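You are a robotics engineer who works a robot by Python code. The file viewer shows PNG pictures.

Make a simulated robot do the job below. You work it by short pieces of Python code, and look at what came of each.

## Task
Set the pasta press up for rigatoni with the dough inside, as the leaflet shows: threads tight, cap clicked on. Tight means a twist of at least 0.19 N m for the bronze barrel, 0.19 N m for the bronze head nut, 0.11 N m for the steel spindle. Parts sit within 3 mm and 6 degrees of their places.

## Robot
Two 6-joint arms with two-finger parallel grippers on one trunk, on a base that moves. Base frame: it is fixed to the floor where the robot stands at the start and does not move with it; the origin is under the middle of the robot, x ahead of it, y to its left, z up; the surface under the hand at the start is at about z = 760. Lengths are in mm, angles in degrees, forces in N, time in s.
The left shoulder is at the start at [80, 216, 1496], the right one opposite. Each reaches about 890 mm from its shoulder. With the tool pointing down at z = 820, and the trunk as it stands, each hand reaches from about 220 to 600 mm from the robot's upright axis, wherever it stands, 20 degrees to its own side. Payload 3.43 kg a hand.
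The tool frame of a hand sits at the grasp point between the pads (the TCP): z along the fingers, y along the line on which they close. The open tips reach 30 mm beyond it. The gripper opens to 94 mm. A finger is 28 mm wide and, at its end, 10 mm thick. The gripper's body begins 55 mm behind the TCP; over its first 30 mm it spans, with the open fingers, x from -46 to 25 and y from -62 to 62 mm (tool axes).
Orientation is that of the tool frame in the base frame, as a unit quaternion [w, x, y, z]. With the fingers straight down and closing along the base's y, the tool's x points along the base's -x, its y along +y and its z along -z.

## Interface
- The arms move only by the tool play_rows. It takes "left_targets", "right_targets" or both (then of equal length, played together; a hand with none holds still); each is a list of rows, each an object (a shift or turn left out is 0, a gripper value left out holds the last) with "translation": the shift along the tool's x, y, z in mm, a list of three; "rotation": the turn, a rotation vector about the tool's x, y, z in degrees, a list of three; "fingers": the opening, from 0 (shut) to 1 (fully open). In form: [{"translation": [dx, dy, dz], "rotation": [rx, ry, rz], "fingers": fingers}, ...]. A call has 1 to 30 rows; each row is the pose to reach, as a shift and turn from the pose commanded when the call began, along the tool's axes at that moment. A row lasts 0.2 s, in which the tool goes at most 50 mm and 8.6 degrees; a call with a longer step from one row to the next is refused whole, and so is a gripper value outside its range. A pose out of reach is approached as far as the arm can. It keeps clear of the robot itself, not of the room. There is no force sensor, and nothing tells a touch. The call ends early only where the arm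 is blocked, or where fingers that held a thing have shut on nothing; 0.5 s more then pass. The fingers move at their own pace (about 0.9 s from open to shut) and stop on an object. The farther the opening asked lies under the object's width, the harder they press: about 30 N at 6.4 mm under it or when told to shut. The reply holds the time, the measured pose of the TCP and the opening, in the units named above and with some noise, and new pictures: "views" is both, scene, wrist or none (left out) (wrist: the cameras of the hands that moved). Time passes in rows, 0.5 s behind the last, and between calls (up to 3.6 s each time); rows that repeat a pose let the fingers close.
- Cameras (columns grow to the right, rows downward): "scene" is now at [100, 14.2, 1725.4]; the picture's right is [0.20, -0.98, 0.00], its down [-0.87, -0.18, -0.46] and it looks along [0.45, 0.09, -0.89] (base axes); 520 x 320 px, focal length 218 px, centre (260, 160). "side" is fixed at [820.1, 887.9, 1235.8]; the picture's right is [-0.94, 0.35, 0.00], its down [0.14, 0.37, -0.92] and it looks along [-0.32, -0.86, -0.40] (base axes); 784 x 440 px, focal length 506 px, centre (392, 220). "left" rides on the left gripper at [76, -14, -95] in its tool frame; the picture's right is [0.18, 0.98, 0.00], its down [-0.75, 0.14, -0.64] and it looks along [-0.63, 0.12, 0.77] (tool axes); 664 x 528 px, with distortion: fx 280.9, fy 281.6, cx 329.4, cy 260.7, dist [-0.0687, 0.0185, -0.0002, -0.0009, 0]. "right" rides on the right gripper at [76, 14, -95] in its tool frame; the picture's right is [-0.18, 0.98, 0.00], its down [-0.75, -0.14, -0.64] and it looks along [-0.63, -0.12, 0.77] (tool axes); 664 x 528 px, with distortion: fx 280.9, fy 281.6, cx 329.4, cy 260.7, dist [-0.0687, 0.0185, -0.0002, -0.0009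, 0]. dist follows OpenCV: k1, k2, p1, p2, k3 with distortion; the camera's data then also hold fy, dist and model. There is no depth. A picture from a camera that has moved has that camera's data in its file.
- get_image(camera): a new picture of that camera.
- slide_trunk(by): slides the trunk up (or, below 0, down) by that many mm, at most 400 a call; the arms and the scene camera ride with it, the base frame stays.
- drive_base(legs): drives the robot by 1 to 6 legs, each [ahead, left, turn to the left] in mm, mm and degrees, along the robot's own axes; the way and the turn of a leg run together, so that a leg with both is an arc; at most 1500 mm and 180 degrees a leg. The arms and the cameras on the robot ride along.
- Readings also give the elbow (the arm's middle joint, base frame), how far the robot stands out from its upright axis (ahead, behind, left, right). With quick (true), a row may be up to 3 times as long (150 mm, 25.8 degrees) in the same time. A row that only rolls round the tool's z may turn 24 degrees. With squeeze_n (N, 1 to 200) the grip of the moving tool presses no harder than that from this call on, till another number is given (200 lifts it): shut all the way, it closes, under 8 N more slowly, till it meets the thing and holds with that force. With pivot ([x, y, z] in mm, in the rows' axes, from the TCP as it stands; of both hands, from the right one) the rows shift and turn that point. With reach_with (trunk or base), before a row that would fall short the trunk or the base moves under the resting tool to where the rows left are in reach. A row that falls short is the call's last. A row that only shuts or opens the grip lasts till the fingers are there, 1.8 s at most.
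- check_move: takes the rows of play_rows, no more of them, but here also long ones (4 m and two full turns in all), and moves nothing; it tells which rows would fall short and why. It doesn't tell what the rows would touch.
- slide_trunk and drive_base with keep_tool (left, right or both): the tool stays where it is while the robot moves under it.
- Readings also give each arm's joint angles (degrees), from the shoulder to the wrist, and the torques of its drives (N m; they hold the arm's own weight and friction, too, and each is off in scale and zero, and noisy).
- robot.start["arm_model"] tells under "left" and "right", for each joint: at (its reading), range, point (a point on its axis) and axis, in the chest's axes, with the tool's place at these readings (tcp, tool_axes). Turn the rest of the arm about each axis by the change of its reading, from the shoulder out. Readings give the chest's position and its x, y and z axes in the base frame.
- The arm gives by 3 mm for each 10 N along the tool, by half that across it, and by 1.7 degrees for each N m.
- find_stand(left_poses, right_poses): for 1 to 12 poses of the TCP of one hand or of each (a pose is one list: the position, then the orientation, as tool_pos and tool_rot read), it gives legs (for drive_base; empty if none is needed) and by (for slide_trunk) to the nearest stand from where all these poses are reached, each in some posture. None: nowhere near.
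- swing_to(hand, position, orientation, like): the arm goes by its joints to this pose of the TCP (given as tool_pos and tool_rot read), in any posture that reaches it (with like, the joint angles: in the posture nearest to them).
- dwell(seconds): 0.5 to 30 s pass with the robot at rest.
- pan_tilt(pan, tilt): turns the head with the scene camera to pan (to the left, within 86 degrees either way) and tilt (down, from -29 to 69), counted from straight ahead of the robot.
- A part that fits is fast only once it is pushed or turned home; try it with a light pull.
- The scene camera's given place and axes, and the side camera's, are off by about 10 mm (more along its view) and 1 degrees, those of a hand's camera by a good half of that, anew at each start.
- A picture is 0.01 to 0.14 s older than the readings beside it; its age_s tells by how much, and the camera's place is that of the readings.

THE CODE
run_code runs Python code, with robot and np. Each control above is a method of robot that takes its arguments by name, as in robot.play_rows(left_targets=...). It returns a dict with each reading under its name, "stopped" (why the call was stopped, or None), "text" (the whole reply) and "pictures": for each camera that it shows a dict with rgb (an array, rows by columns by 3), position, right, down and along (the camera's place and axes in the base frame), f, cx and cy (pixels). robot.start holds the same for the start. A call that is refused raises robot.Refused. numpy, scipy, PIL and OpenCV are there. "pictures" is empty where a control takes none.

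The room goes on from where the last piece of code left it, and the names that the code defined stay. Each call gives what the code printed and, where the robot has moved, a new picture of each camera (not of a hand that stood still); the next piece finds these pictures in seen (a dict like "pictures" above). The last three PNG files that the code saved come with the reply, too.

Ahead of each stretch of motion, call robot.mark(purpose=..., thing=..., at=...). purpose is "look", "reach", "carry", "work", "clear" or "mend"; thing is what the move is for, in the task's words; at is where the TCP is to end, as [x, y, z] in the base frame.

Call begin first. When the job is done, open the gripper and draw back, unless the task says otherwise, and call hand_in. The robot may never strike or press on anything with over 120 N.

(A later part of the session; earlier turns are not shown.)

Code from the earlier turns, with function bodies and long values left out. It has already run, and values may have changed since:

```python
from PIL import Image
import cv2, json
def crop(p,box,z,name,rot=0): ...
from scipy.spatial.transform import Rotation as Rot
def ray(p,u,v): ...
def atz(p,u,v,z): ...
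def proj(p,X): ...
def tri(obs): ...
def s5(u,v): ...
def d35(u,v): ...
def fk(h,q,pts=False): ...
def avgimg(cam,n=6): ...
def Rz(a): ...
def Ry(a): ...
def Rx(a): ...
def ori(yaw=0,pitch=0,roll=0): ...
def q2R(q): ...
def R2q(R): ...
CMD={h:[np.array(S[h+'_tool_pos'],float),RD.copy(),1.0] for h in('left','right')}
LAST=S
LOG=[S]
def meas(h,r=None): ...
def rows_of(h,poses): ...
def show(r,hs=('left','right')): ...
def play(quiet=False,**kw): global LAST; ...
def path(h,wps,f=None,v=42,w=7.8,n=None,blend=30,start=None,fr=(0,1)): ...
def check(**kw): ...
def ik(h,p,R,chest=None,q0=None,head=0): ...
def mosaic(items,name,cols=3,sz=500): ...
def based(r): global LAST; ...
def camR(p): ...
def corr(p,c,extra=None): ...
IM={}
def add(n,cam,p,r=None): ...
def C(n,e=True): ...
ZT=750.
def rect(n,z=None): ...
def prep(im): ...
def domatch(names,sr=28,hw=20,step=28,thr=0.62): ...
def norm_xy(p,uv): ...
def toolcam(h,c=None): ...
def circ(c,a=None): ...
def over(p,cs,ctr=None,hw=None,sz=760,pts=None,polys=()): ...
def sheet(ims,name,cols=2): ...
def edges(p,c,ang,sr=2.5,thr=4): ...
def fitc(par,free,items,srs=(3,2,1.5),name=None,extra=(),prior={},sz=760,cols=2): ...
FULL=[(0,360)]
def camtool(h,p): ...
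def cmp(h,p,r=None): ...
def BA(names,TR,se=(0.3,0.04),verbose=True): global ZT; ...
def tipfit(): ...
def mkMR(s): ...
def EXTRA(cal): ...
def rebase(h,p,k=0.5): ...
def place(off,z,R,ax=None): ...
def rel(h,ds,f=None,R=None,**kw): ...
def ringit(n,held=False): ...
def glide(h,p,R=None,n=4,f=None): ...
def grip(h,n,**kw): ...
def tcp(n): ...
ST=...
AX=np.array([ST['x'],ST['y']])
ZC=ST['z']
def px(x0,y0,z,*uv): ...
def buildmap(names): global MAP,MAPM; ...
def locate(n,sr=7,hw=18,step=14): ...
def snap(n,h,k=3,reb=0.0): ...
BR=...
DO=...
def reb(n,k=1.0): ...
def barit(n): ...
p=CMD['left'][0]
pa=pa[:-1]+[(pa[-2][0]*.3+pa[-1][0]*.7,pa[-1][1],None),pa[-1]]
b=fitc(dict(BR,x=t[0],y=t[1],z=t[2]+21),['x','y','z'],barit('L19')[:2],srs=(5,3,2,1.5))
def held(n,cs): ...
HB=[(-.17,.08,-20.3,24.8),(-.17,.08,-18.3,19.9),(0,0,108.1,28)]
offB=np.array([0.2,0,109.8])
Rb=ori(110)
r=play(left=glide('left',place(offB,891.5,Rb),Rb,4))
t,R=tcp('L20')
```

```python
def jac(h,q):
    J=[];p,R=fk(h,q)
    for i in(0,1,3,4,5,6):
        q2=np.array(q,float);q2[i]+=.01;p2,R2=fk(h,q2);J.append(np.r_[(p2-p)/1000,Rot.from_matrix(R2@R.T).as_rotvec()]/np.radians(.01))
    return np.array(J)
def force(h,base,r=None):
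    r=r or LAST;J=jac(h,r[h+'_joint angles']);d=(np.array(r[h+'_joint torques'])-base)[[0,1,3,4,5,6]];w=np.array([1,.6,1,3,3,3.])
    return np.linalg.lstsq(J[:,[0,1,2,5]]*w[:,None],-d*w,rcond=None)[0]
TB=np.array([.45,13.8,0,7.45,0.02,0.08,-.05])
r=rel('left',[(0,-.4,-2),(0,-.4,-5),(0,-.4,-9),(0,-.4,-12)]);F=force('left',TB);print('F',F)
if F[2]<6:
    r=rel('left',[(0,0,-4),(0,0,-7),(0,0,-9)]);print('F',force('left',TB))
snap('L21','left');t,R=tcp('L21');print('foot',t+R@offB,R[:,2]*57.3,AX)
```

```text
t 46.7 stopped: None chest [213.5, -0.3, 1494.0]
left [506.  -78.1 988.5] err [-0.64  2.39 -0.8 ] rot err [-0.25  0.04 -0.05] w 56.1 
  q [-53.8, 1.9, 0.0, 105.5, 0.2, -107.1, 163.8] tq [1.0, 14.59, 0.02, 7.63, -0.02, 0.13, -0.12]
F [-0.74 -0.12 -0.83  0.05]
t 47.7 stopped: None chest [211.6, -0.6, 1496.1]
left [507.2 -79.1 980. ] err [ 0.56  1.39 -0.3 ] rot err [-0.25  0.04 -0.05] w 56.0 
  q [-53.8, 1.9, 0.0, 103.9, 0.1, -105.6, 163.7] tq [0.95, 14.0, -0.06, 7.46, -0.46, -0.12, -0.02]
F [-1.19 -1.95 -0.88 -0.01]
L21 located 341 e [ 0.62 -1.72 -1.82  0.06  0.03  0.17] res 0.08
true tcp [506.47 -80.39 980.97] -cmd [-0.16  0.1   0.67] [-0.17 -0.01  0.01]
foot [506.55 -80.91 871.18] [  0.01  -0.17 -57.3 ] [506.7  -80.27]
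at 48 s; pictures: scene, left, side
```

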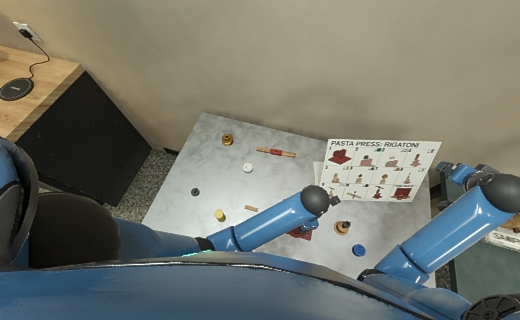

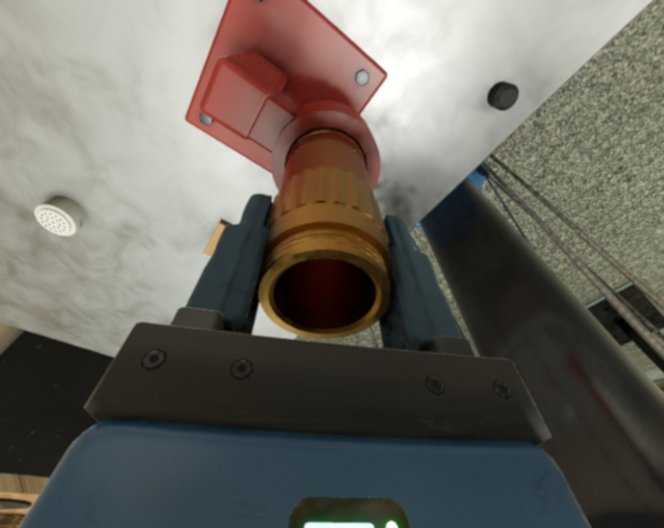

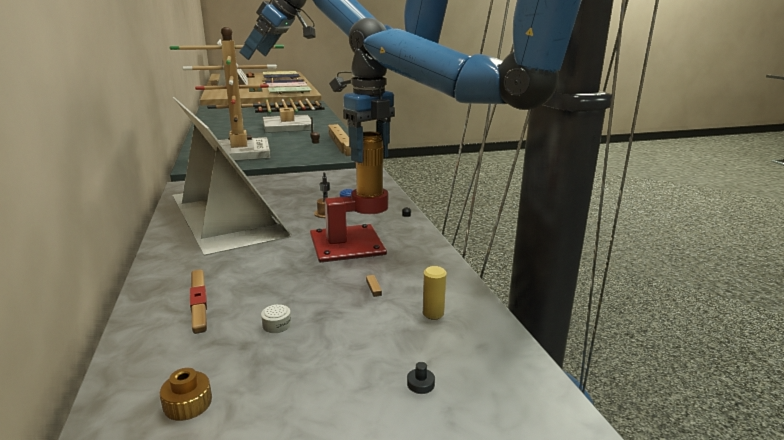

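```python
r=rel('left',[(0,0,-2),(0,0,-3.5)]);print('F',force('left',TB))
snap('L22','left');t,R=tcp('L22');print('foot',t+R@offB,R[:,2]*57.3,AX)
```

```text
t 48.3 stopped: None chest [211.3, -0.4, 1496.2]
left [507.2 -79.1 980. ] err [0.56 1.39 3.2 ] rot err [-0.25  0.04  0.04] w 56.0 
  q [-53.8, 1.9, 0.0, 103.8, 0.1, -105.6, 163.7] tq [1.56, 10.0, 0.11, 5.27, -0.21, 0.12, -0.04]
F [-1.26 -1.    7.98 -0.04]
L22 located 343 e [ 0.49 -1.76 -1.8   0.05  0.03  0.17] res 0.09
true tcp [506.38 -80.4  981.  ] -cmd [-0.26  0.09  4.2 ] [-0.16 -0.02  0.  ]
foot [506.49 -80.9  871.2 ] [  0.02  -0.16 -57.3 ] [506.7  -80.27]
at 48 s; pictures: scene, side
```

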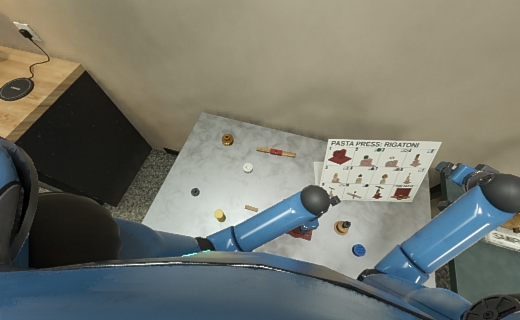

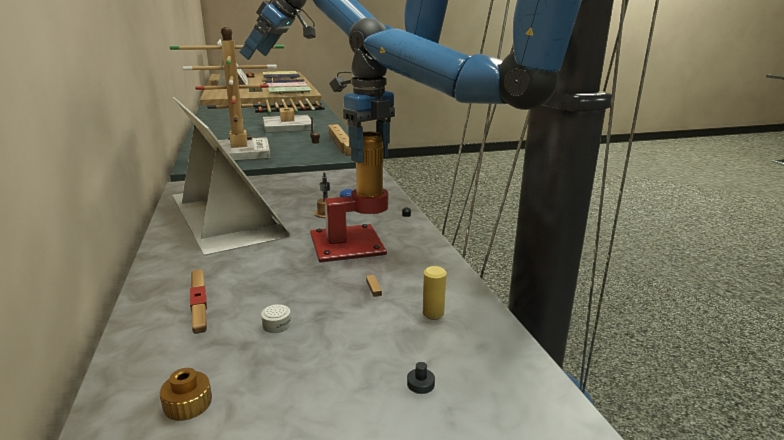

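```python
def roll(h,deg,step=20,dz=0,f=0.0,**kw):
    p,R,_=CMD[h];n=int(np.ceil(abs(deg)/step))
    r=play(quiet=True,**{h:[(p+[0,0,dz*k/n],R@Rz(deg*k/n),f) for k in range(1,n+1)]},**kw)
    m,Rm=meas(h);print('t',r['clock'],'q6',r[h+'_joint angles'][6],'tq',r[h+'_joint torques'],'pos',m,'lag',Rot.from_matrix(Rm@CMD[h][1].T).as_rotvec(degrees=True),'w',r[h+'_gripper_width']);return r
robot.mark(purpose='work',thing='bronze barrel',at=[AX[0],AX[1],976])
r=roll('left',100,squeeze_n=15);print('F',force('left',TB));snap('L23','left',2)
if abs(r['left_joint torques'][6])<.3:
    r=roll('left',80);print('F',force('left',TB));snap('L24','left',2)
```

```text
t 49.7 q6 63.5 tq [0.45, 8.3, -0.14, 5.26, 0.18, -0.8, -0.1] pos [508.7 -79.5 979.8] lag [-0.01  0.11 -0.13] w 55.9
F [ 3.15 -3.39  5.93  0.04]
L23 located 217 e [ 0.84 -1.07 -0.01 -0.03 -0.02  0.04] res 0.11
true tcp [506.85 -80.84 980.77] -cmd [ 0.22 -0.36  3.97] [-0.06  0.16 -0.13]
t 51.0 q6 -16.4 tq [0.37, 8.08, 0.0, 5.37, -0.55, -1.6, -0.03] pos [507.5 -81.8 978.9] lag [-0.09  0.07 -0.05] w 55.9
F [ 3.22 -7.93  2.96  0.03]
L24 located 381 e [-0.09  0.22 -1.04 -0.07 -0.06 -0.01] res 0.07
true tcp [507.04 -80.54 979.5 ] -cmd [ 0.4  -0.05  2.7 ] [-0.12 -0.01 -0.2 ]
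at 51 s; pictures: scene, left, side
```

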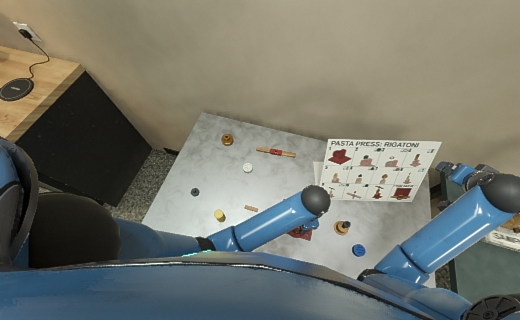

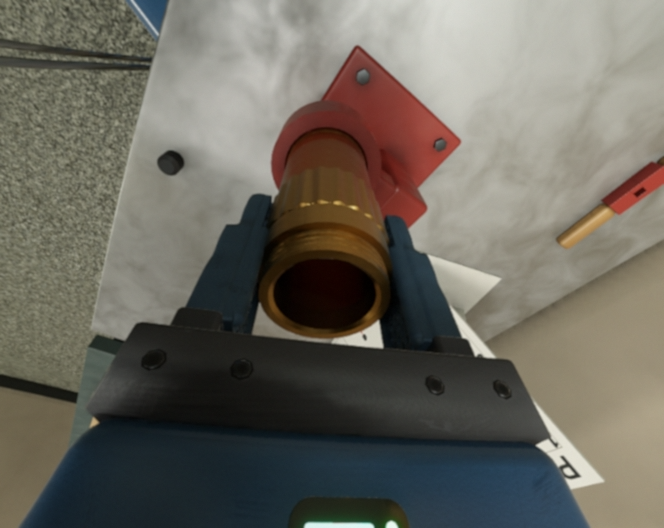

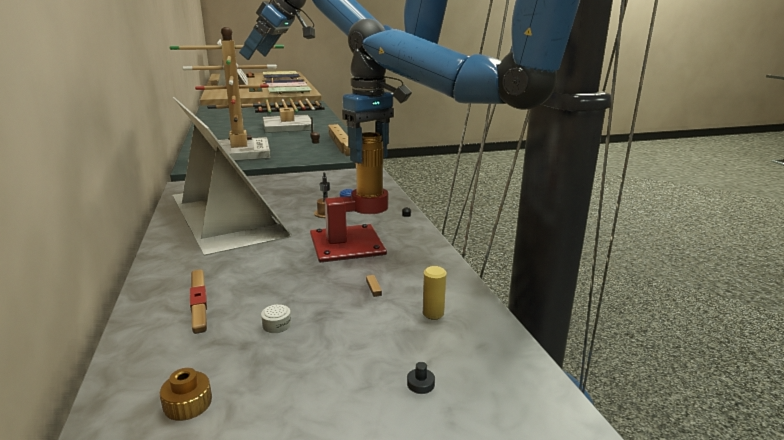

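```python
def roll(h,deg,step=20,d=None,f=0.0,**kw):
    p,R,_=CMD[h];rows=[];a0=0
    if d is not None:
        p=p+np.array(d);a0=np.sign(deg)*min(8,abs(deg));rows.append((p,R@Rz(a0),f))
    n=int(np.ceil(abs(deg-a0)/step));rows+=[(p,R@Rz(a0+(deg-a0)*k/n),f) for k in range(1,n+1)]
    r=play(quiet=True,**{h:rows},**kw)
    m,Rm=meas(h);print('t',r['clock'],'q6',r[h+'_joint angles'][6],'tq',r[h+'_joint torques'],'pos',m,'lag',Rot.from_matrix(Rm@CMD[h][1].T).as_rotvec(degrees=True),'w',r[h+'_gripper_width']);return r
r=roll('left',68,d=(.4,-.6,-.8));print('F',force('left',TB));snap('L25','left',2)
if abs(r['left_joint torques'][6])<.3:
    r=roll('left',80);print('F',force('left',TB));snap('L26','left',2)
```

```text
t 52.3 q6 -84.5 tq [1.89, 9.25, 0.04, 5.14, -1.04, -1.12, -0.2] pos [506.7 -81.1 977.8] lag [-0.04  0.11 -0.27] w 55.9
F [-0.81 -7.8   4.35  0.17]
L25 located 122 e [ 0.66  0.48 -1.   -0.06  0.   -0.1 ] res 0.05
true tcp [506.66 -81.11 978.43] -cmd [-0.37 -0.03  2.43] [-0.09  0.05 -0.39]
t 53.5 q6 -164.4 tq [2.2, 10.81, 0.14, 6.34, -0.42, 0.43, -0.15] pos [506.  -80.3 978.4] lag [ 0.04  0.11 -0.17] w 55.9
F [-3.19 -0.77  6.02  0.06]
L26 located 81 e [ 2.12 -1.72 -0.87  0.13  0.09  0.18] res 0.2
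true tcp [507.39 -80.54 977.35] -cmd [0.36 0.55 1.35] [ 0.19  0.17 -0.09]
at 53 s; pictures: scene, left, side
```

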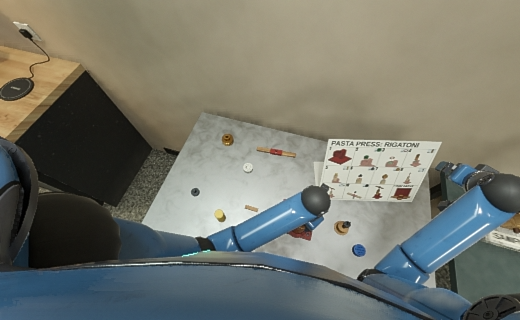

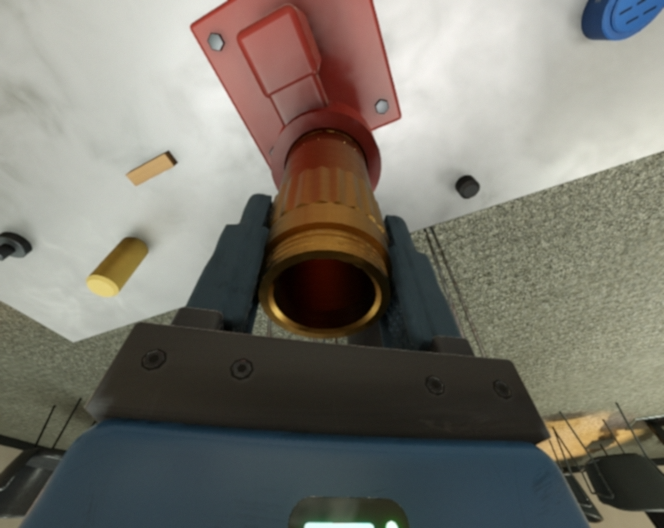

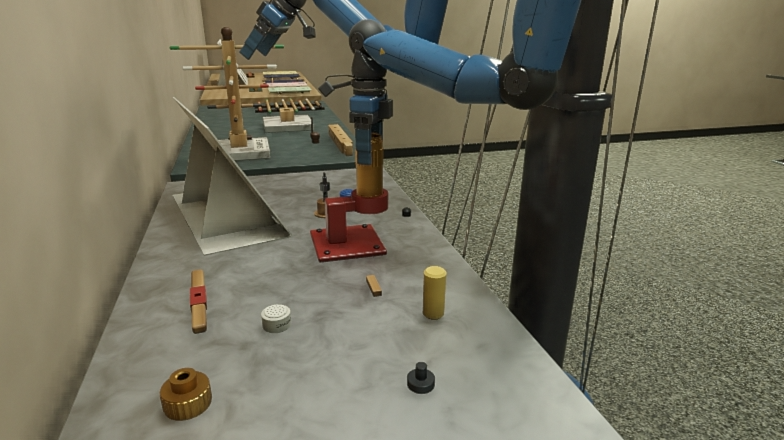

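```python
def unroll(n,z0,z1,r,a=(-75,75),k=6):
    p=toolcam(IM[n]['cam']);A,Z=np.meshgrid(np.radians(np.arange(a[0],a[1],1/k)),np.arange(z0,z1,.25))
    uv=proj(p,np.stack([r*np.cos(A).ravel(),r*np.sin(A).ravel(),Z.ravel()],1)).reshape(*A.shape,2).astype(np.float32)
    return cv2.remap(IM[n]['p']['rgb'],uv[...,0],uv[...,1],cv2.INTER_CUBIC)
r=rel('left',[(-.2,.3,0)],f=0.76,quiet=True)
r=roll('left',-180,step=23,f=None);snap('L27','left',2);TE=np.array(r['left_joint torques'])
r=grip('left',15,quiet=True);add('L28','left',avgimg('left',2))
r=roll('left',45,step=15);print('F',force('left',TE));snap('L29','left',2)
Image.fromarray(np.vstack([unroll(n,-5,45,28.5) for n in('L22','L24','L25','L26','L28','L29')])).save('a.png')
```

```text
t 56.6 q6 15.8 tq [0.64, 9.78, 0.24, 5.1, 0.13, 0.14, -0.1] pos [506.7 -78.7 976. ] lag [-0.18 -0.18  0.08] w 71.0
L27 located 556 e [-0.9   0.7   0.66  0.02  0.    0.01] res 0.07
true tcp [505.6  -78.94 976.81] -cmd [-1.24  1.85  0.81] [-0.07 -0.16  0.03]
t 58.8 q6 -29.4 tq [1.36, 8.46, -0.24, 5.35, -0.38, -0.57, -0.16] pos [506.3 -78.8 976.1] lag [-0.15 -0.17 -0.19] w 56.1
F [ 0.06 -4.36 -2.21  0.07]
L29 located 197 e [ 0.36  1.38 -0.44 -0.16 -0.07  0.  ] res 0.06
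true tcp [506.09 -78.59 976.64] -cmd [-0.75  2.2   0.64] [-0.18 -0.12 -0.1 ]
at 59 s; pictures: scene, left, side, a.png
```

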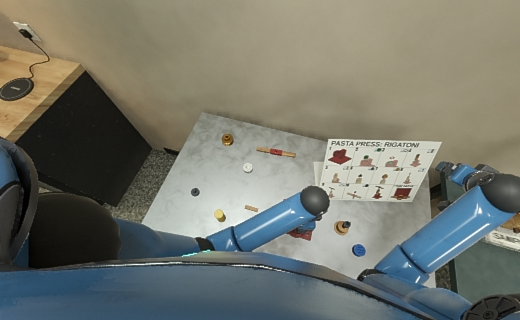

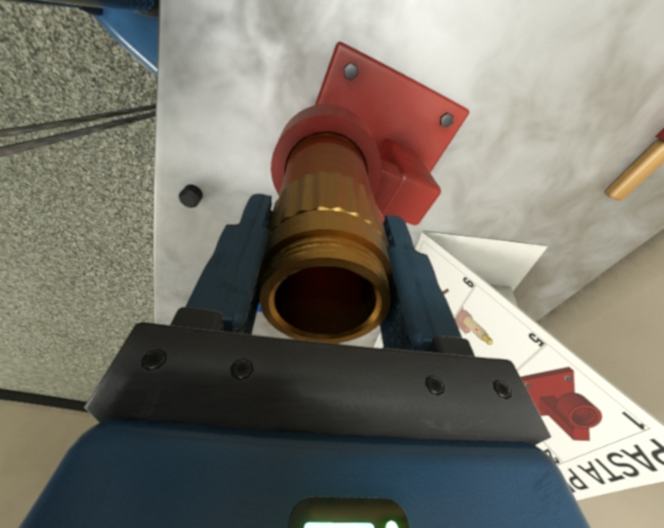

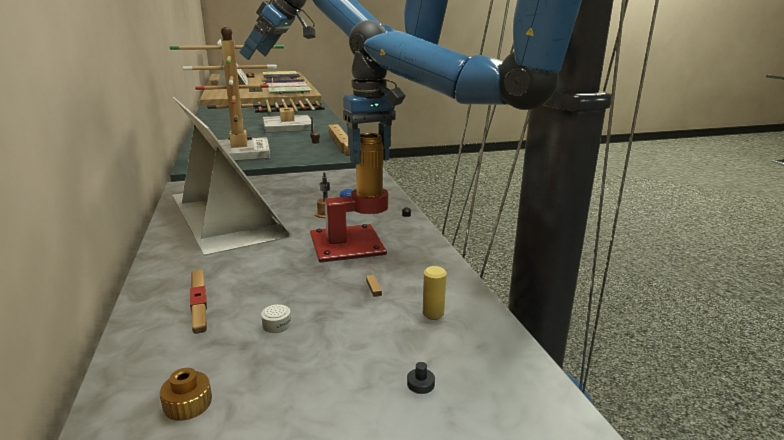

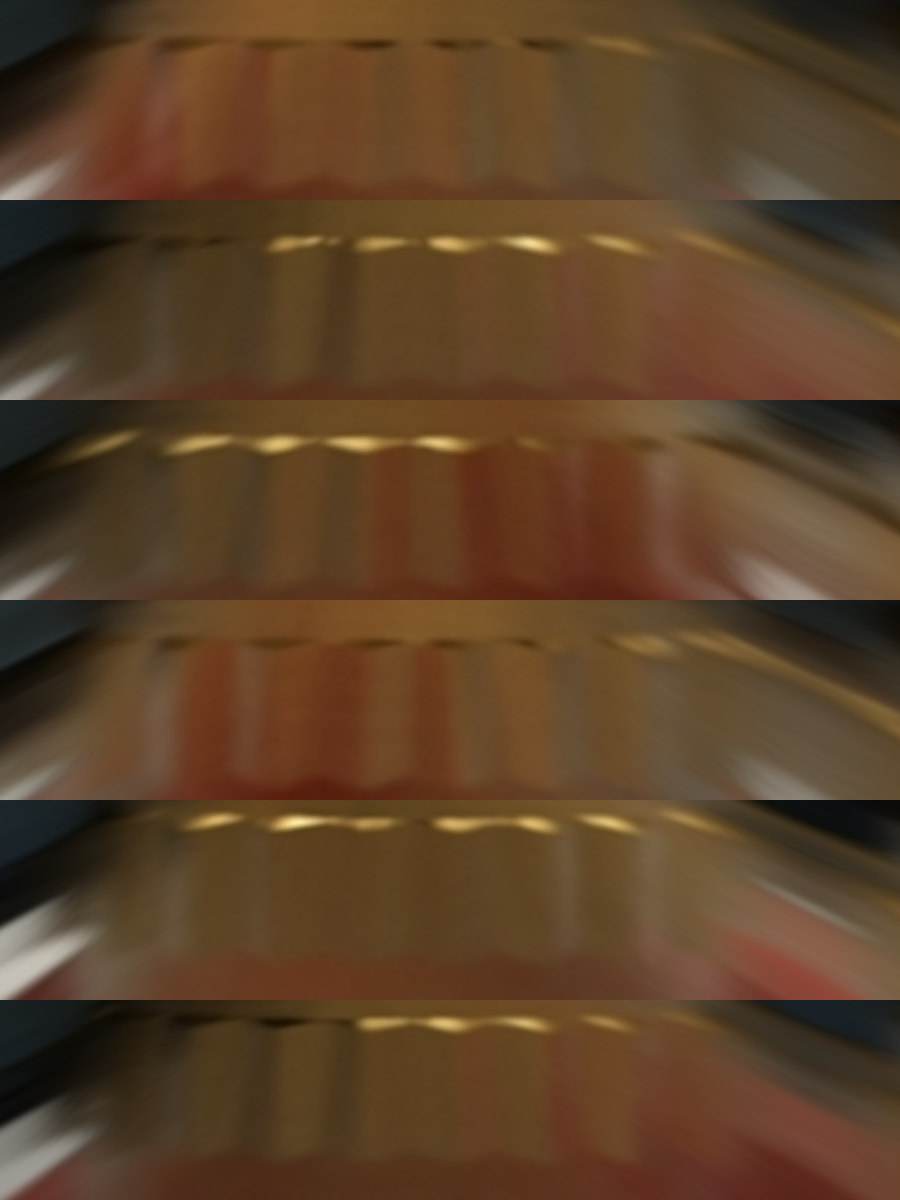

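```python
def twist(h,deg,piv,step=8.4,dz=0,f=0.0,**kw):
    p,R,_=CMD[h];piv=np.array([piv[0],piv[1],0.]);c=p+R@piv;n=int(np.ceil(abs(deg)/step))
    r=play(quiet=True,**{h:[(c+[0,0,dz*k/n]-R@Rz(deg*k/n)@piv,R@Rz(deg*k/n),f) for k in range(1,n+1)]},**kw)
    m,Rm=meas(h);print('t',r['clock'],'q6',r[h+'_joint angles'][6],'tq',r[h+'_joint torques'],'pos',m,'lag',Rot.from_matrix(Rm@CMD[h][1].T).as_rotvec(degrees=True),'w',r[h+'_gripper_width']);return r
for i in range(4):
    r=twist('left',33,(-1.7,0),dz=-.35)
    if r['left_joint torques'][6]<-.38:break
snap('L30','left',2)
Image.fromarray(np.vstack([unroll(n,-5,45,28.5) for n in('L28','L29','L30')])).save('a.png')
```

```text
t 60.0 q6 -62.2 tq [0.86, 10.19, 0.27, 4.8, 0.11, -0.35, -0.11] pos [506.3 -79.7 976.5] lag [-0.26 -0.02  0.27] w 56.1
t 61.1 q6 -95.7 tq [0.6, 10.25, 0.36, 4.68, 0.0, -0.32, -0.1] pos [507.2 -79.1 975.7] lag [-0.03  0.11 -0.26] w 56.1
t 62.2 q6 -128.6 tq [0.32, 11.21, 0.1, 4.83, 0.2, 0.33, -0.12] pos [507.5 -79.6 975.4] lag [ 0.    0.   -0.29] w 56.1
t 63.3 q6 -161.4 tq [0.12, 11.04, -0.09, 5.41, 0.17, 0.73, -0.11] pos [507.6 -79.6 975.9] lag [ 0.03  0.11 -0.17] w 56.1
L30 located 67 e [ 1.16 -0.03 -0.49  0.04  0.05  0.22] res 0.25
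true tcp [509.59 -81.35 975.11] -cmd [1.16 2.1  0.51] [0.13 0.19 0.13]
at 63 s; pictures: scene, left, side, a.png
```

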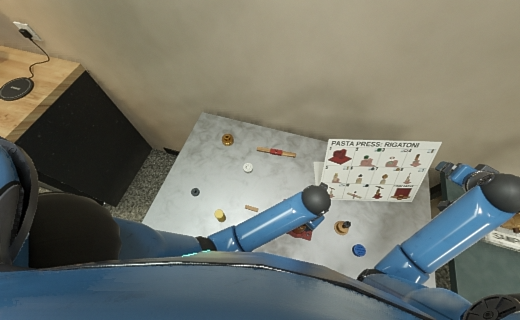

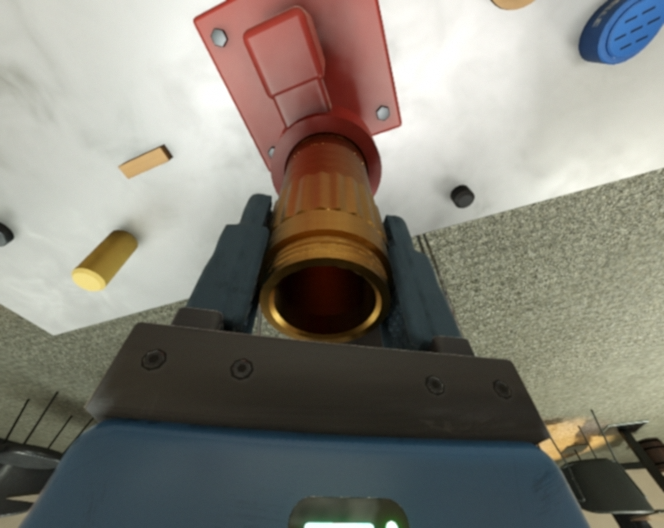

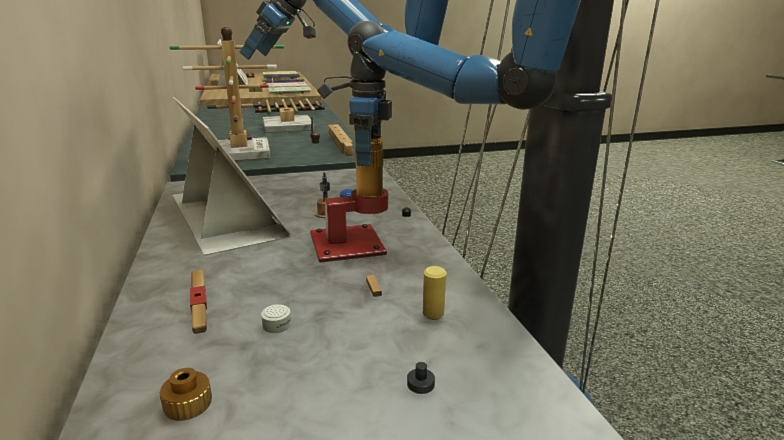

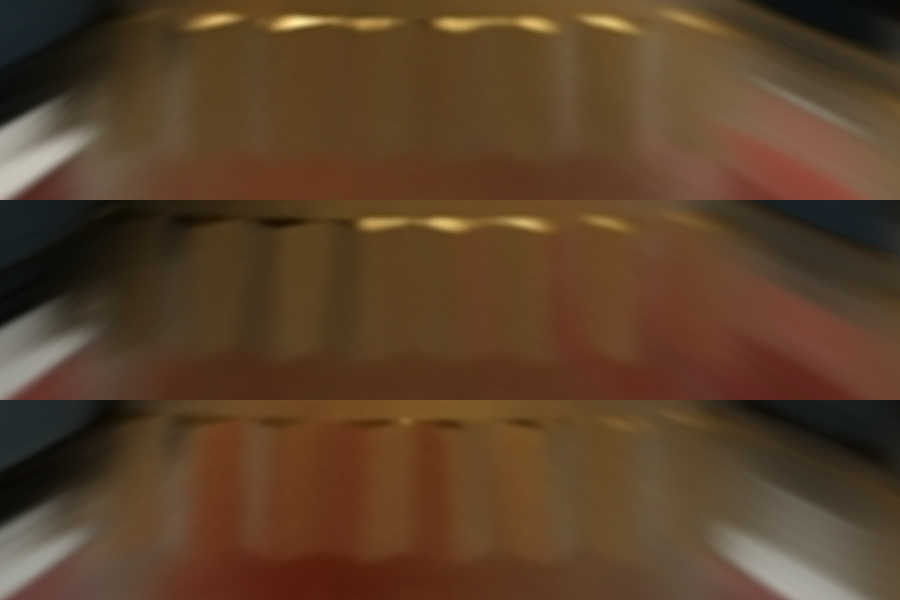

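```python
r=rel('left',[(0,0,0)],f=0.76,quiet=True)
d=np.r_[AX-[-1.0,1.8],974.5]-CMD['left'][0]
r=roll('left',-192,step=23,d=d,f=None);snap('L31','left',2);t,R=tcp('L31');piv=R.T@(np.r_[AX,t[2]]-t);print(piv)
r=grip('left',15,quiet=True);add('L32','left',avgimg('left',2))
for i in range(5):
    r=twist('left',33,(piv[0],0),dz=-.3)
    if r['left_joint torques'][6]<-.38:break
snap('L33','left',2)
Image.fromarray(np.vstack([unroll(n,-5,45,28.5) for n in('L32','L33')])).save('a.png')
```

```text
t 66.2 q6 30.7 tq [0.59, 9.98, -0.14, 5.06, 0.04, 0.1, -0.11] pos [507.4 -80.6 975.2] lag [-0.14 -0.09 -0.18] w 71.0
L31 located 399 e [ 0.25  0.85 -0.2   0.04 -0.02 -0.04] res 0.09
true tcp [506.22 -80.75 975.2 ] -cmd [-1.48  1.32  0.7 ] [-0.18 -0.11 -0.14]
[-0.25  0.63 -0.  ]
t 69.1 q6 -2.5 tq [1.32, 8.49, 0.1, 4.69, -1.16, 0.06, -0.15] pos [507.2 -80.9 975. ] lag [-0.15 -0.05 -0.21] w 56.6
t 70.2 q6 -35.4 tq [2.22, 9.56, -0.03, 4.36, -1.1, 0.19, -0.16] pos [506.6 -80.  974.1] lag [-0.08  0.08 -0.19] w 56.6
t 71.4 q6 -68.4 tq [2.04, 10.63, 0.14, 4.52, -1.09, 0.36, -0.15] pos [506.3 -79.7 973.9] lag [-0.11  0.2  -0.2 ] w 56.6
t 72.5 q6 -101.4 tq [2.05, 11.21, 0.25, 5.01, -1.01, 0.35, -0.16] pos [507.  -79.4 973. ] lag [ 0.06  0.25 -0.18] w 56.6
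t 73.6 q6 -134.4 tq [1.53, 11.06, -0.13, 5.12, -0.91, 1.06, -0.11] pos [507.2 -78.9 972.7] lag [ 0.01  0.11 -0.15] w 56.6
L33 located 93 e [ 0.02 -0.68  1.06 -0.04 -0.03  0.05] res 0.11
true tcp [506.53 -80.52 973.94] -cmd [-1.66  1.69  0.94] [ 0.06 -0.01 -0.11]
at 74 s; pictures: scene, left, side, a.png
```

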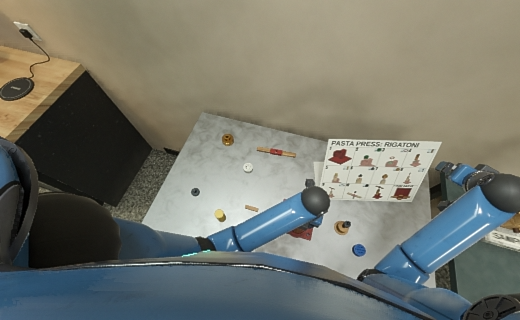

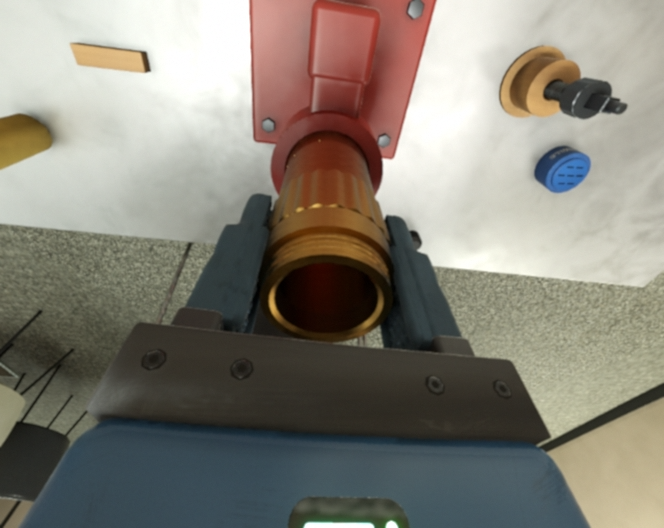

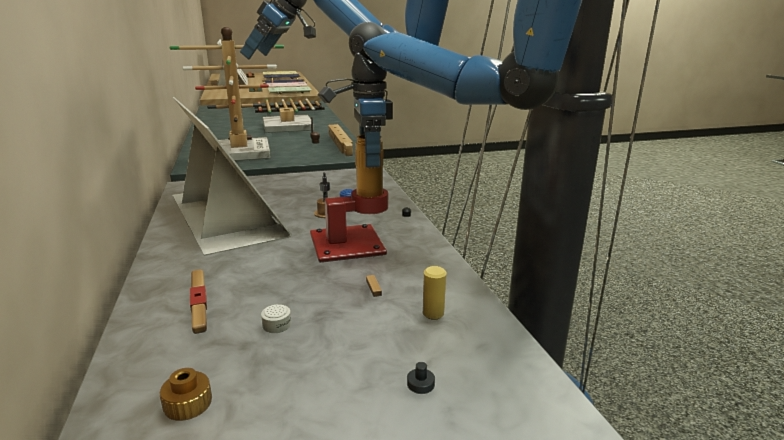

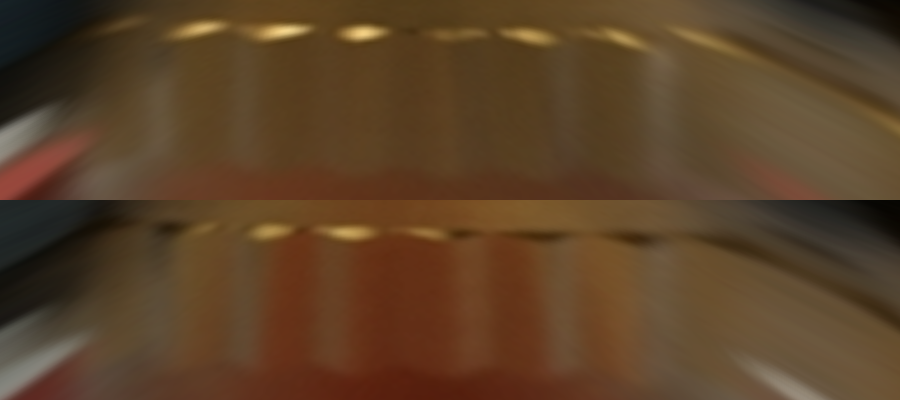

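```python
def btop(n,z=995,name=None):return fitc(dict(BR,x=AX[0],y=AX[1],z=z),['x','y','z'],[(n,'x,y,z,Rt',[(150,210)]),(n,'x,y,z-2,ri',FULL)],srs=(5,3,2,1.5),name=name)
for n,z in(('L22',1001),('L24',1000),('L27',998),('L29',997.5),('L31',996),('L33',994.5)):btop(n,z)
r=twist('left',34,(piv[0],0),dz=-.3);snap('L34','left',2);btop('L34',994,'b.png')
Image.fromarray(np.vstack([unroll(n,-5,45,28.5) for n in('L32','L33','L34')])).save('a.png')
```

```text
{'x': 508.81, 'y': -84.47, 'z': 1006.98} [(10, 1.17), (94, 0.19)]
{'x': 507.2, 'y': -80.59, 'z': 999.44} [(20, 0.45), (117, 0.24)]
{'x': 507.18, 'y': -80.46, 'z': 998.6} [(8, 1.03), (120, 0.2)]
{'x': 507.1, 'y': -80.72, 'z': 997.87} [(18, 0.87), (116, 0.16)]
{'x': 507.13, 'y': -80.31, 'z': 997.15} [(18, 0.73), (119, 0.17)]
{'x': 506.23, 'y': -81.3, 'z': 995.86} [(13, 0.57), (120, 0.27)]
t 74.9 q6 -167.9 tq [0.45, 11.19, -0.04, 4.73, 0.01, 1.1, -0.34] pos [507.5 -79.1 973. ] lag [0.04 0.11 0.42] w 56.6
L34 located 83 e [ 0.59 -1.62 -1.86  0.17 -0.07  0.18] res 0.19
true tcp [507.27 -80.41 971.36] -cmd [-0.85  1.93 -1.34] [ 0.25 -0.14  0.57]
{'x': 506.5, 'y': -80.87, 'z': 993.28} [(19, 0.49), (115, 0.21)]
at 75 s; pictures: scene, left, side, b.png, a.png
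```

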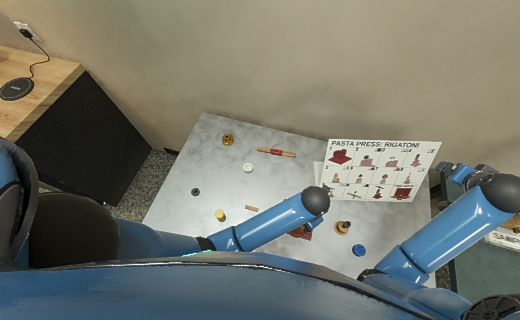

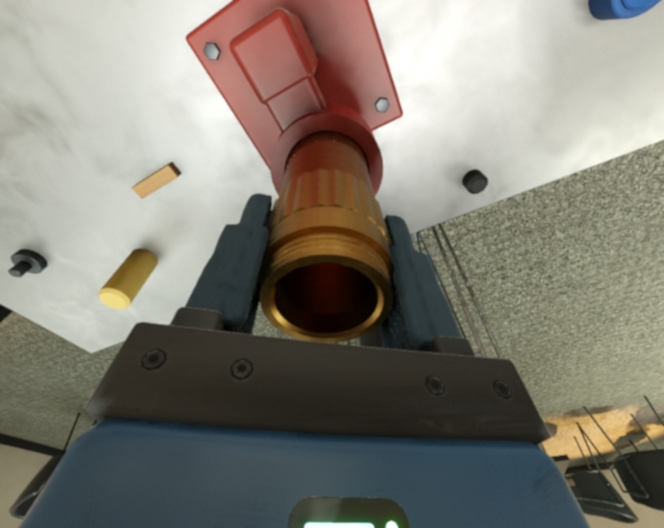

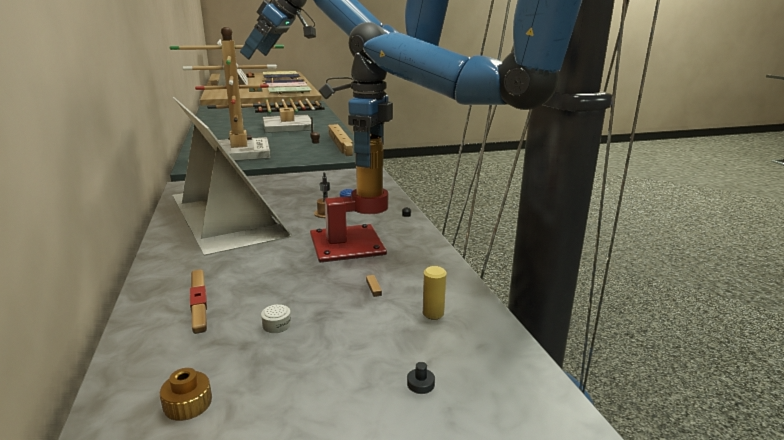

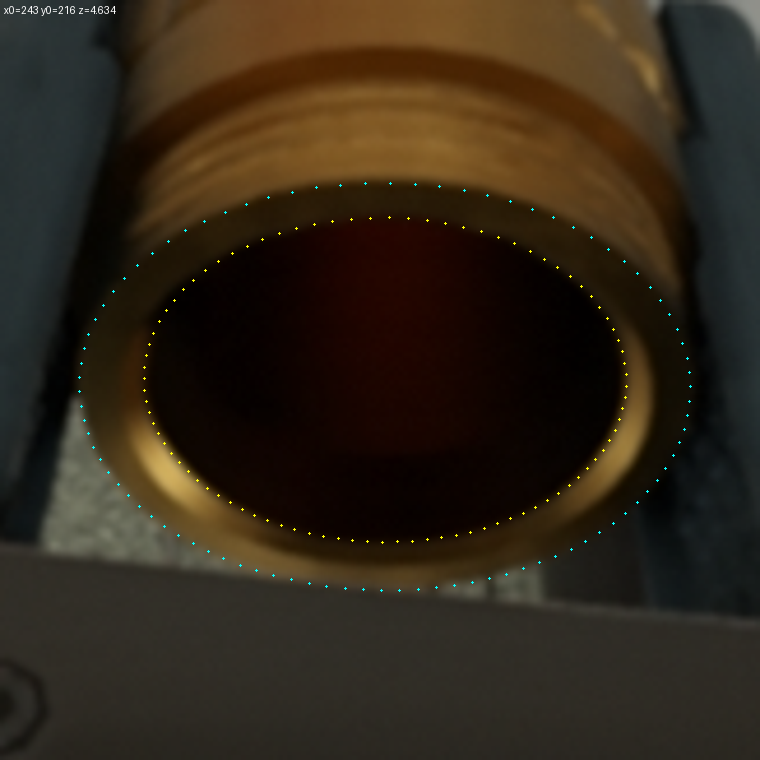

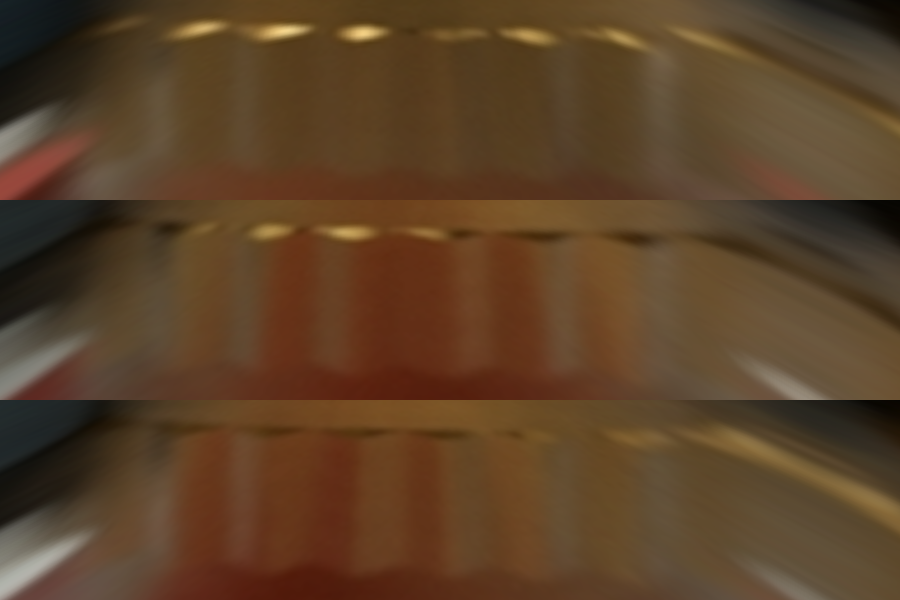

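```python
r=twist('left',3,(piv[0],0));add('L35','left',avgimg('left',2))
print([ (x['left_joint torques'][6]) for x in LOG[:20]])
Image.fromarray(np.vstack([unroll(n,-5,45,28.5) for n in('L33','L34','L35')])).save('a.png')
```

```text
t 75.3 q6 -170.8 tq [0.49, 11.66, 0.12, 4.6, -0.01, 1.22, -0.34] pos [507.6 -79.1 973. ] lag [0.04 0.11 0.44] w 56.6
[-0.01, -0.02, -0.04, -0.04, -0.05, 0.01, -0.02, -0.11, -0.13, -0.14, -0.02, -0.12, -0.02, -0.03, 0.02, -0.03, -0.06, -0.03, -0.1, -0.02]
at 75 s; pictures: scene, side, a.png
```

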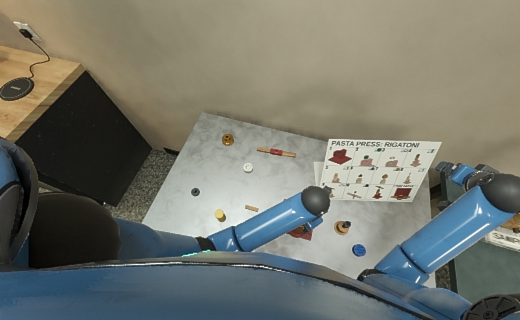

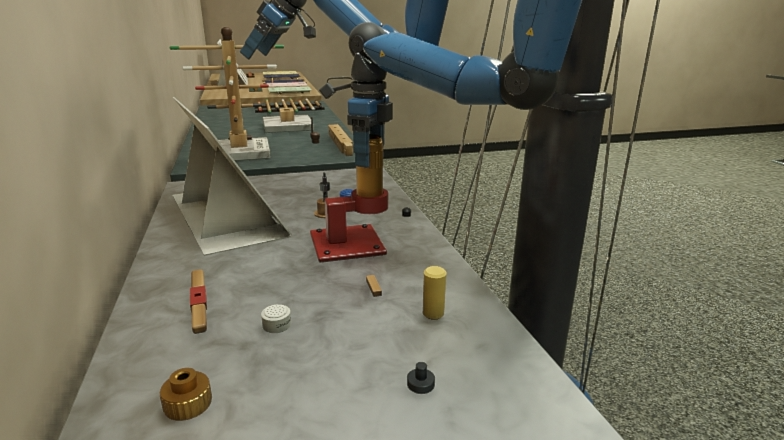

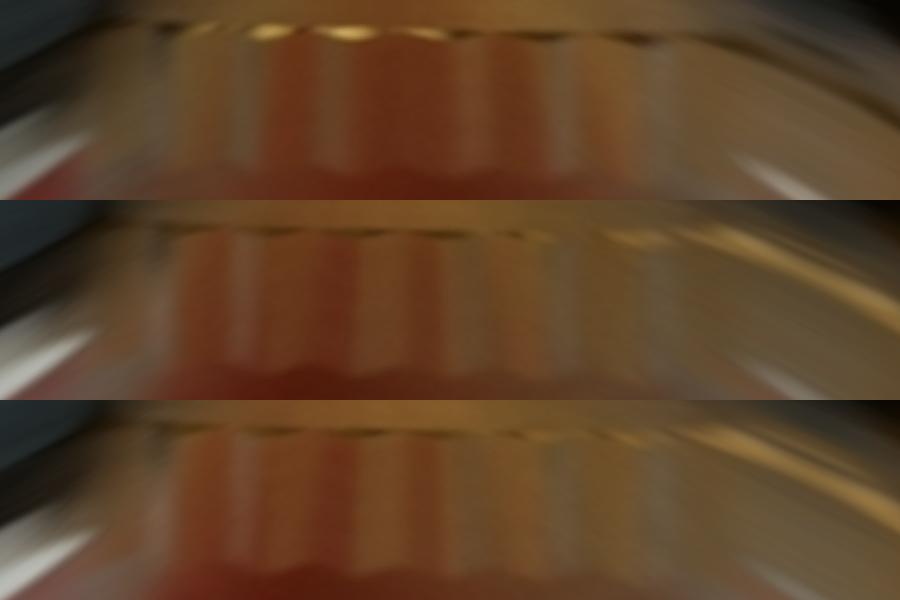

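```python
r=rel('left',[(0,0,0)],f=0.72,quiet=True)
r=roll('left',-60,step=20,f=None)
r=grip('left',15,quiet=True);add('L36','left',avgimg('left',2));ns=['L36']
for i in range(4):
    r=twist('left',8,(0,0));add(f'L37_{i}','left',avgimg('left',2));ns.append(f'L37_{i}')
    if r['left_joint torques'][6]<-.52:break
Image.fromarray(np.vstack([unroll(n,-5,45,28.5) for n in ns])).save('a.png')
```

```text
t 77.3 q6 -111.2 tq [0.79, 9.5, -0.11, 5.13, -0.03, 0.11, -0.09] pos [508.4 -79.4 970.8] lag [-0.13  0.1   0.29] w 68.0
t 79.8 q6 -118.7 tq [1.18, 12.39, 0.26, 6.48, -0.77, 0.33, -0.49] pos [508.4 -80.6 971.1] lag [-0.01  0.11  0.68] w 56.0
t 80.4 q6 -125.5 tq [0.46, 12.18, 0.21, 6.43, 0.02, 0.38, -1.28] pos [508.6 -80.7 971.1] lag [0.  0.  1.8] w 56.6
at 80 s; pictures: scene, left, side, a.png
```

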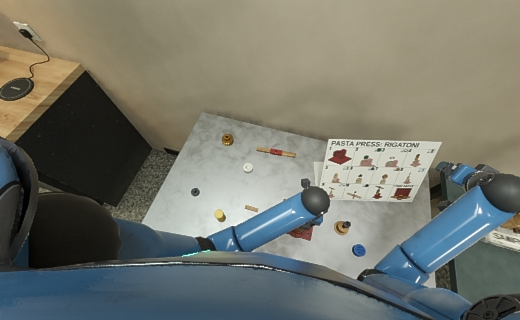

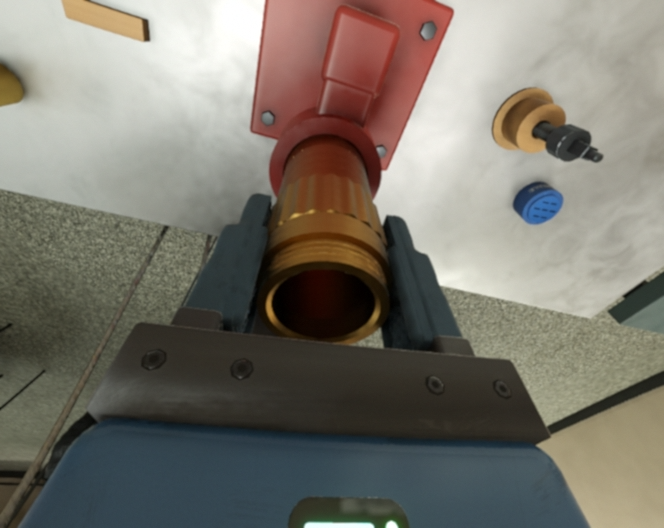

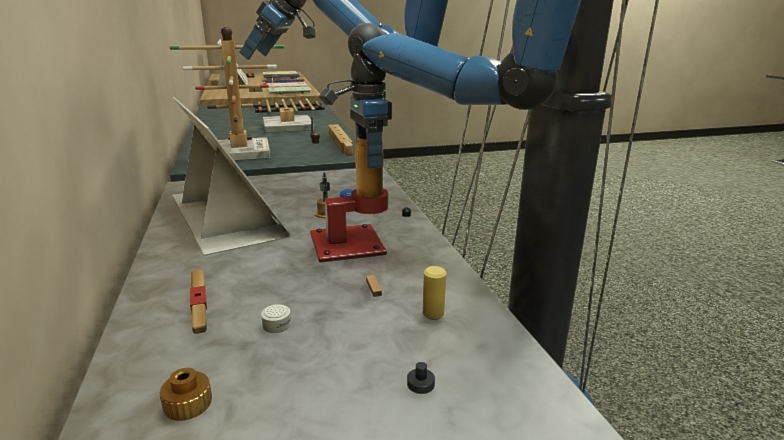

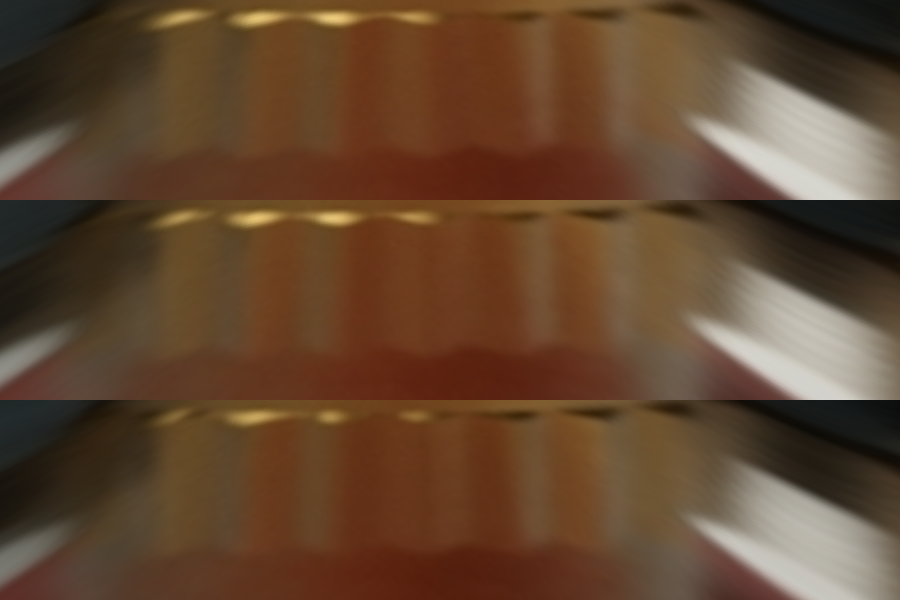

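```python
for th in(10,15,20,25):
    print(th,ik('left',(*AX,1112),ori(-54,th),q0=[-54,5,0,115,0,-100,0]),ik('left',(DO['x'],DO['y'],858),ori(0,th),q0=[0,-10,0,95,0,-70,0]))
DO=fitc(dict(x=495.4,y=231.8,z=839.8,R=18.2,zb=ZT+1,rb=16),['x','y','z','R','rb'],
 [('S6','x,y,z,R',[(-100,100)]),('S6','x,y,zb,rb',[(-40,40)]),('L0','x,y,z,R',[(-100,100)])],name='a.png',extra=['x,y,z+3,R-3','x,y,762.5,R'])
```

```text
10 (array([ -53.98,    4.2 ,    0.  ,  126.06,    0.03, -120.28,   -0.  ]), 0.0) (array([  5.61, -27.73,   0.  , 106.59,   1.05, -68.93,  -5.91]), 0.0)
15 (array([ -53.98,    1.31,    0.  ,  128.72,    0.03, -115.04,   -0.01]), 0.0) (array([  6.26, -30.13,   0.  , 107.13,   1.83, -62.12,  -6.91]), 0.0)
20 (array([ -53.98,   -1.75,    0.  ,  131.03,    0.03, -109.3 ,   -0.01]), 0.0) (array([  7.05, -32.33,   0.  , 107.15,   2.94, -55.02,  -8.32]), 0.0)
25 (array([ -53.98,   -4.93,    0.  ,  132.96,    0.03, -103.04,   -0.01]), 0.0) (array([  8.04, -34.29,   0.  , 106.66,   4.59, -47.7 , -10.39]), 0.0)
{'x': 495.3, 'y': 231.93, 'z': 839.9, 'R': 18.46, 'rb': 17.04} [(67, 0.1), (27, 0.15), (63, 0.16)]
at 80 s; pictures: a.png
```

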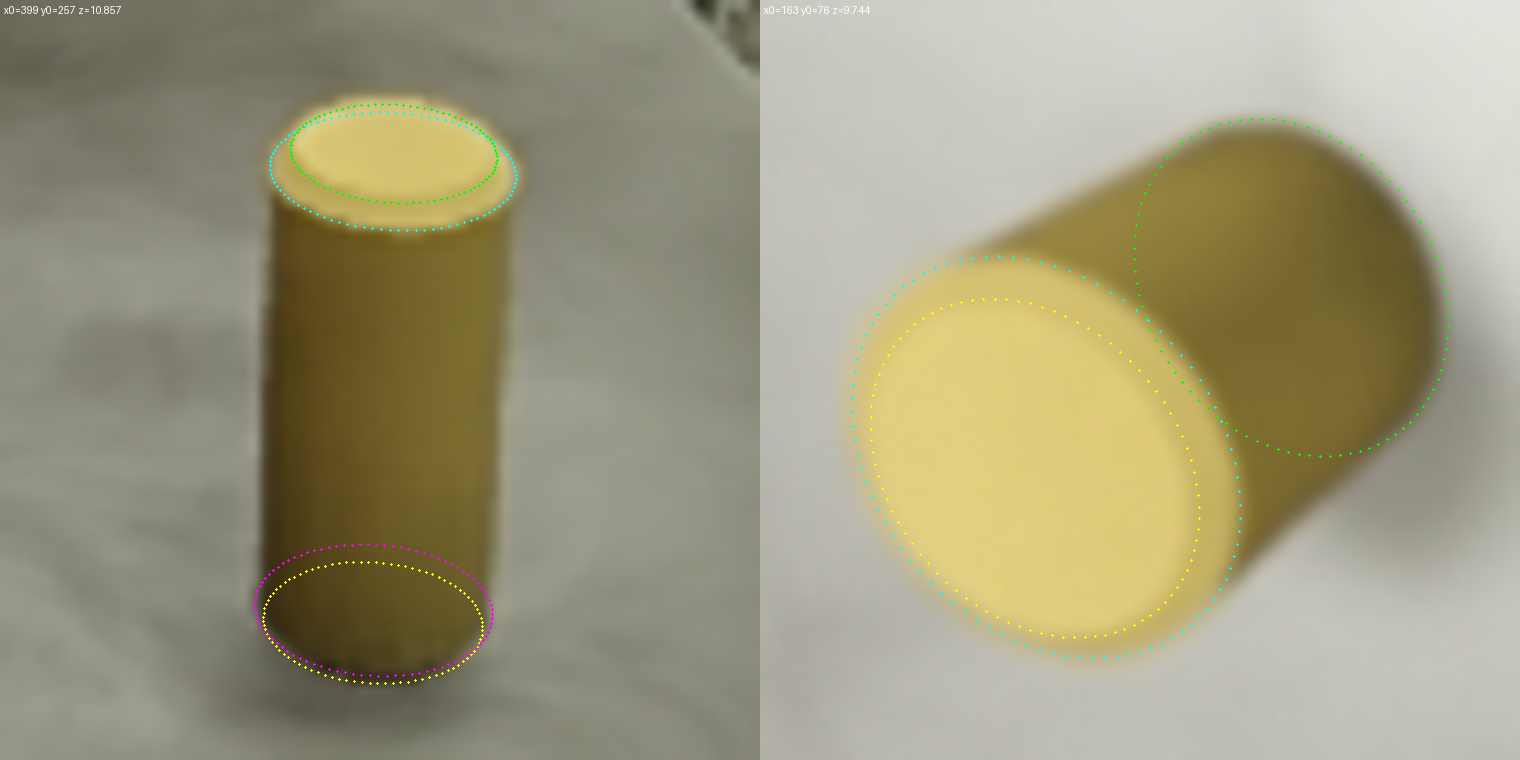

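```python
robot.mark(purpose='clear',thing='bronze barrel',at=[AX[0],AX[1],1038])
CMD['left'][0]=CMD['left'][0]+[-1.2,1.5,.6]
p,R,_=CMD['left']
r=play(left=[(p,R,0.8)]+path('left',[((*AX,1038),None)],v=34),quiet=True)
Rd_=ori(0,20);gd=np.array([DO['x'],DO['y'],833.5])-21*Rd_[:,2]
robot.mark(purpose='reach',thing='dough',at=list(gd))
pa=path('left',[((512,10,1038),ori(-120,0)),((505,150,985),ori(-45,10)),(gd+[0,0,75],Rd_),(gd+[0,0,40],None)],v=40,w=17,f=0.64,blend=20,fr=(.35,1));print(len(pa));check(left=pa)
q=np.array(LAST['left_joint angles'])
for x in pa:q,_=ik('left',x[0],x[1],q0=q);print(x[0],q)
```

```text
14
left hand would fall short: row 1, 2, 3, 4, 13 (row 1: joint 5 at its end (1 is at the shoulder); short by 6.0 mm and 4.0 degrees; another posture of the arm reaches the last pose; with reach_with the robot looks for a place from which the rows are in reach)
[ 507.33  -69.59 1038.  ] [ -52.92    3.08    0.    113.16    0.02 -116.25 -120.86]
[ 508.58  -48.22 1038.  ] [ -50.59    0.65    0.    115.97    0.02 -116.65 -108.75]
[ 509.96  -24.72 1038.  ] [ -47.77   -1.93    0.    118.84    0.02 -116.93  -95.69]
[ 511.32   -1.18 1037.93] [ -44.64   -4.41    0.    121.45    0.02 -117.06  -82.94]
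[ 511.23   25.38 1032.16] [ -40.41   -8.13    0.    124.03    0.82 -114.99  -71.03]
[ 509.76   54.8  1021.04] [ -34.92  -12.98    0.    126.25    2.14 -110.5   -60.35]
[ 508.29   84.22 1009.9 ] [ -28.74  -17.59    0.    127.78    3.25 -105.55  -50.58]
[506.82 113.64 998.76] [ -21.8   -21.75    0.    128.59    4.24 -100.4   -41.74]
[505.11 143.   987.16] [-14.12 -25.32   0.   128.62   5.19 -95.23 -33.78]
[500.55 171.6  970.03] [ -7.34 -29.84   0.   127.78   4.78 -86.28 -25.71]
[494.73 199.86 950.45] [ -0.67 -33.79   0.   125.68   3.88 -76.24 -17.49]
[489.42 225.61 929.29] [  5.24 -36.27   0.   122.27   2.49 -66.61  -7.96]
[488.12 231.93 906.58] [  7.33 -35.81   0.   117.8    2.83 -62.2   -8.22]
[488.12 231.93 893.23] [  7.33 -35.22   0.   115.08   2.89 -60.06  -8.34]
at 82 s; pictures: scene, left, side
```

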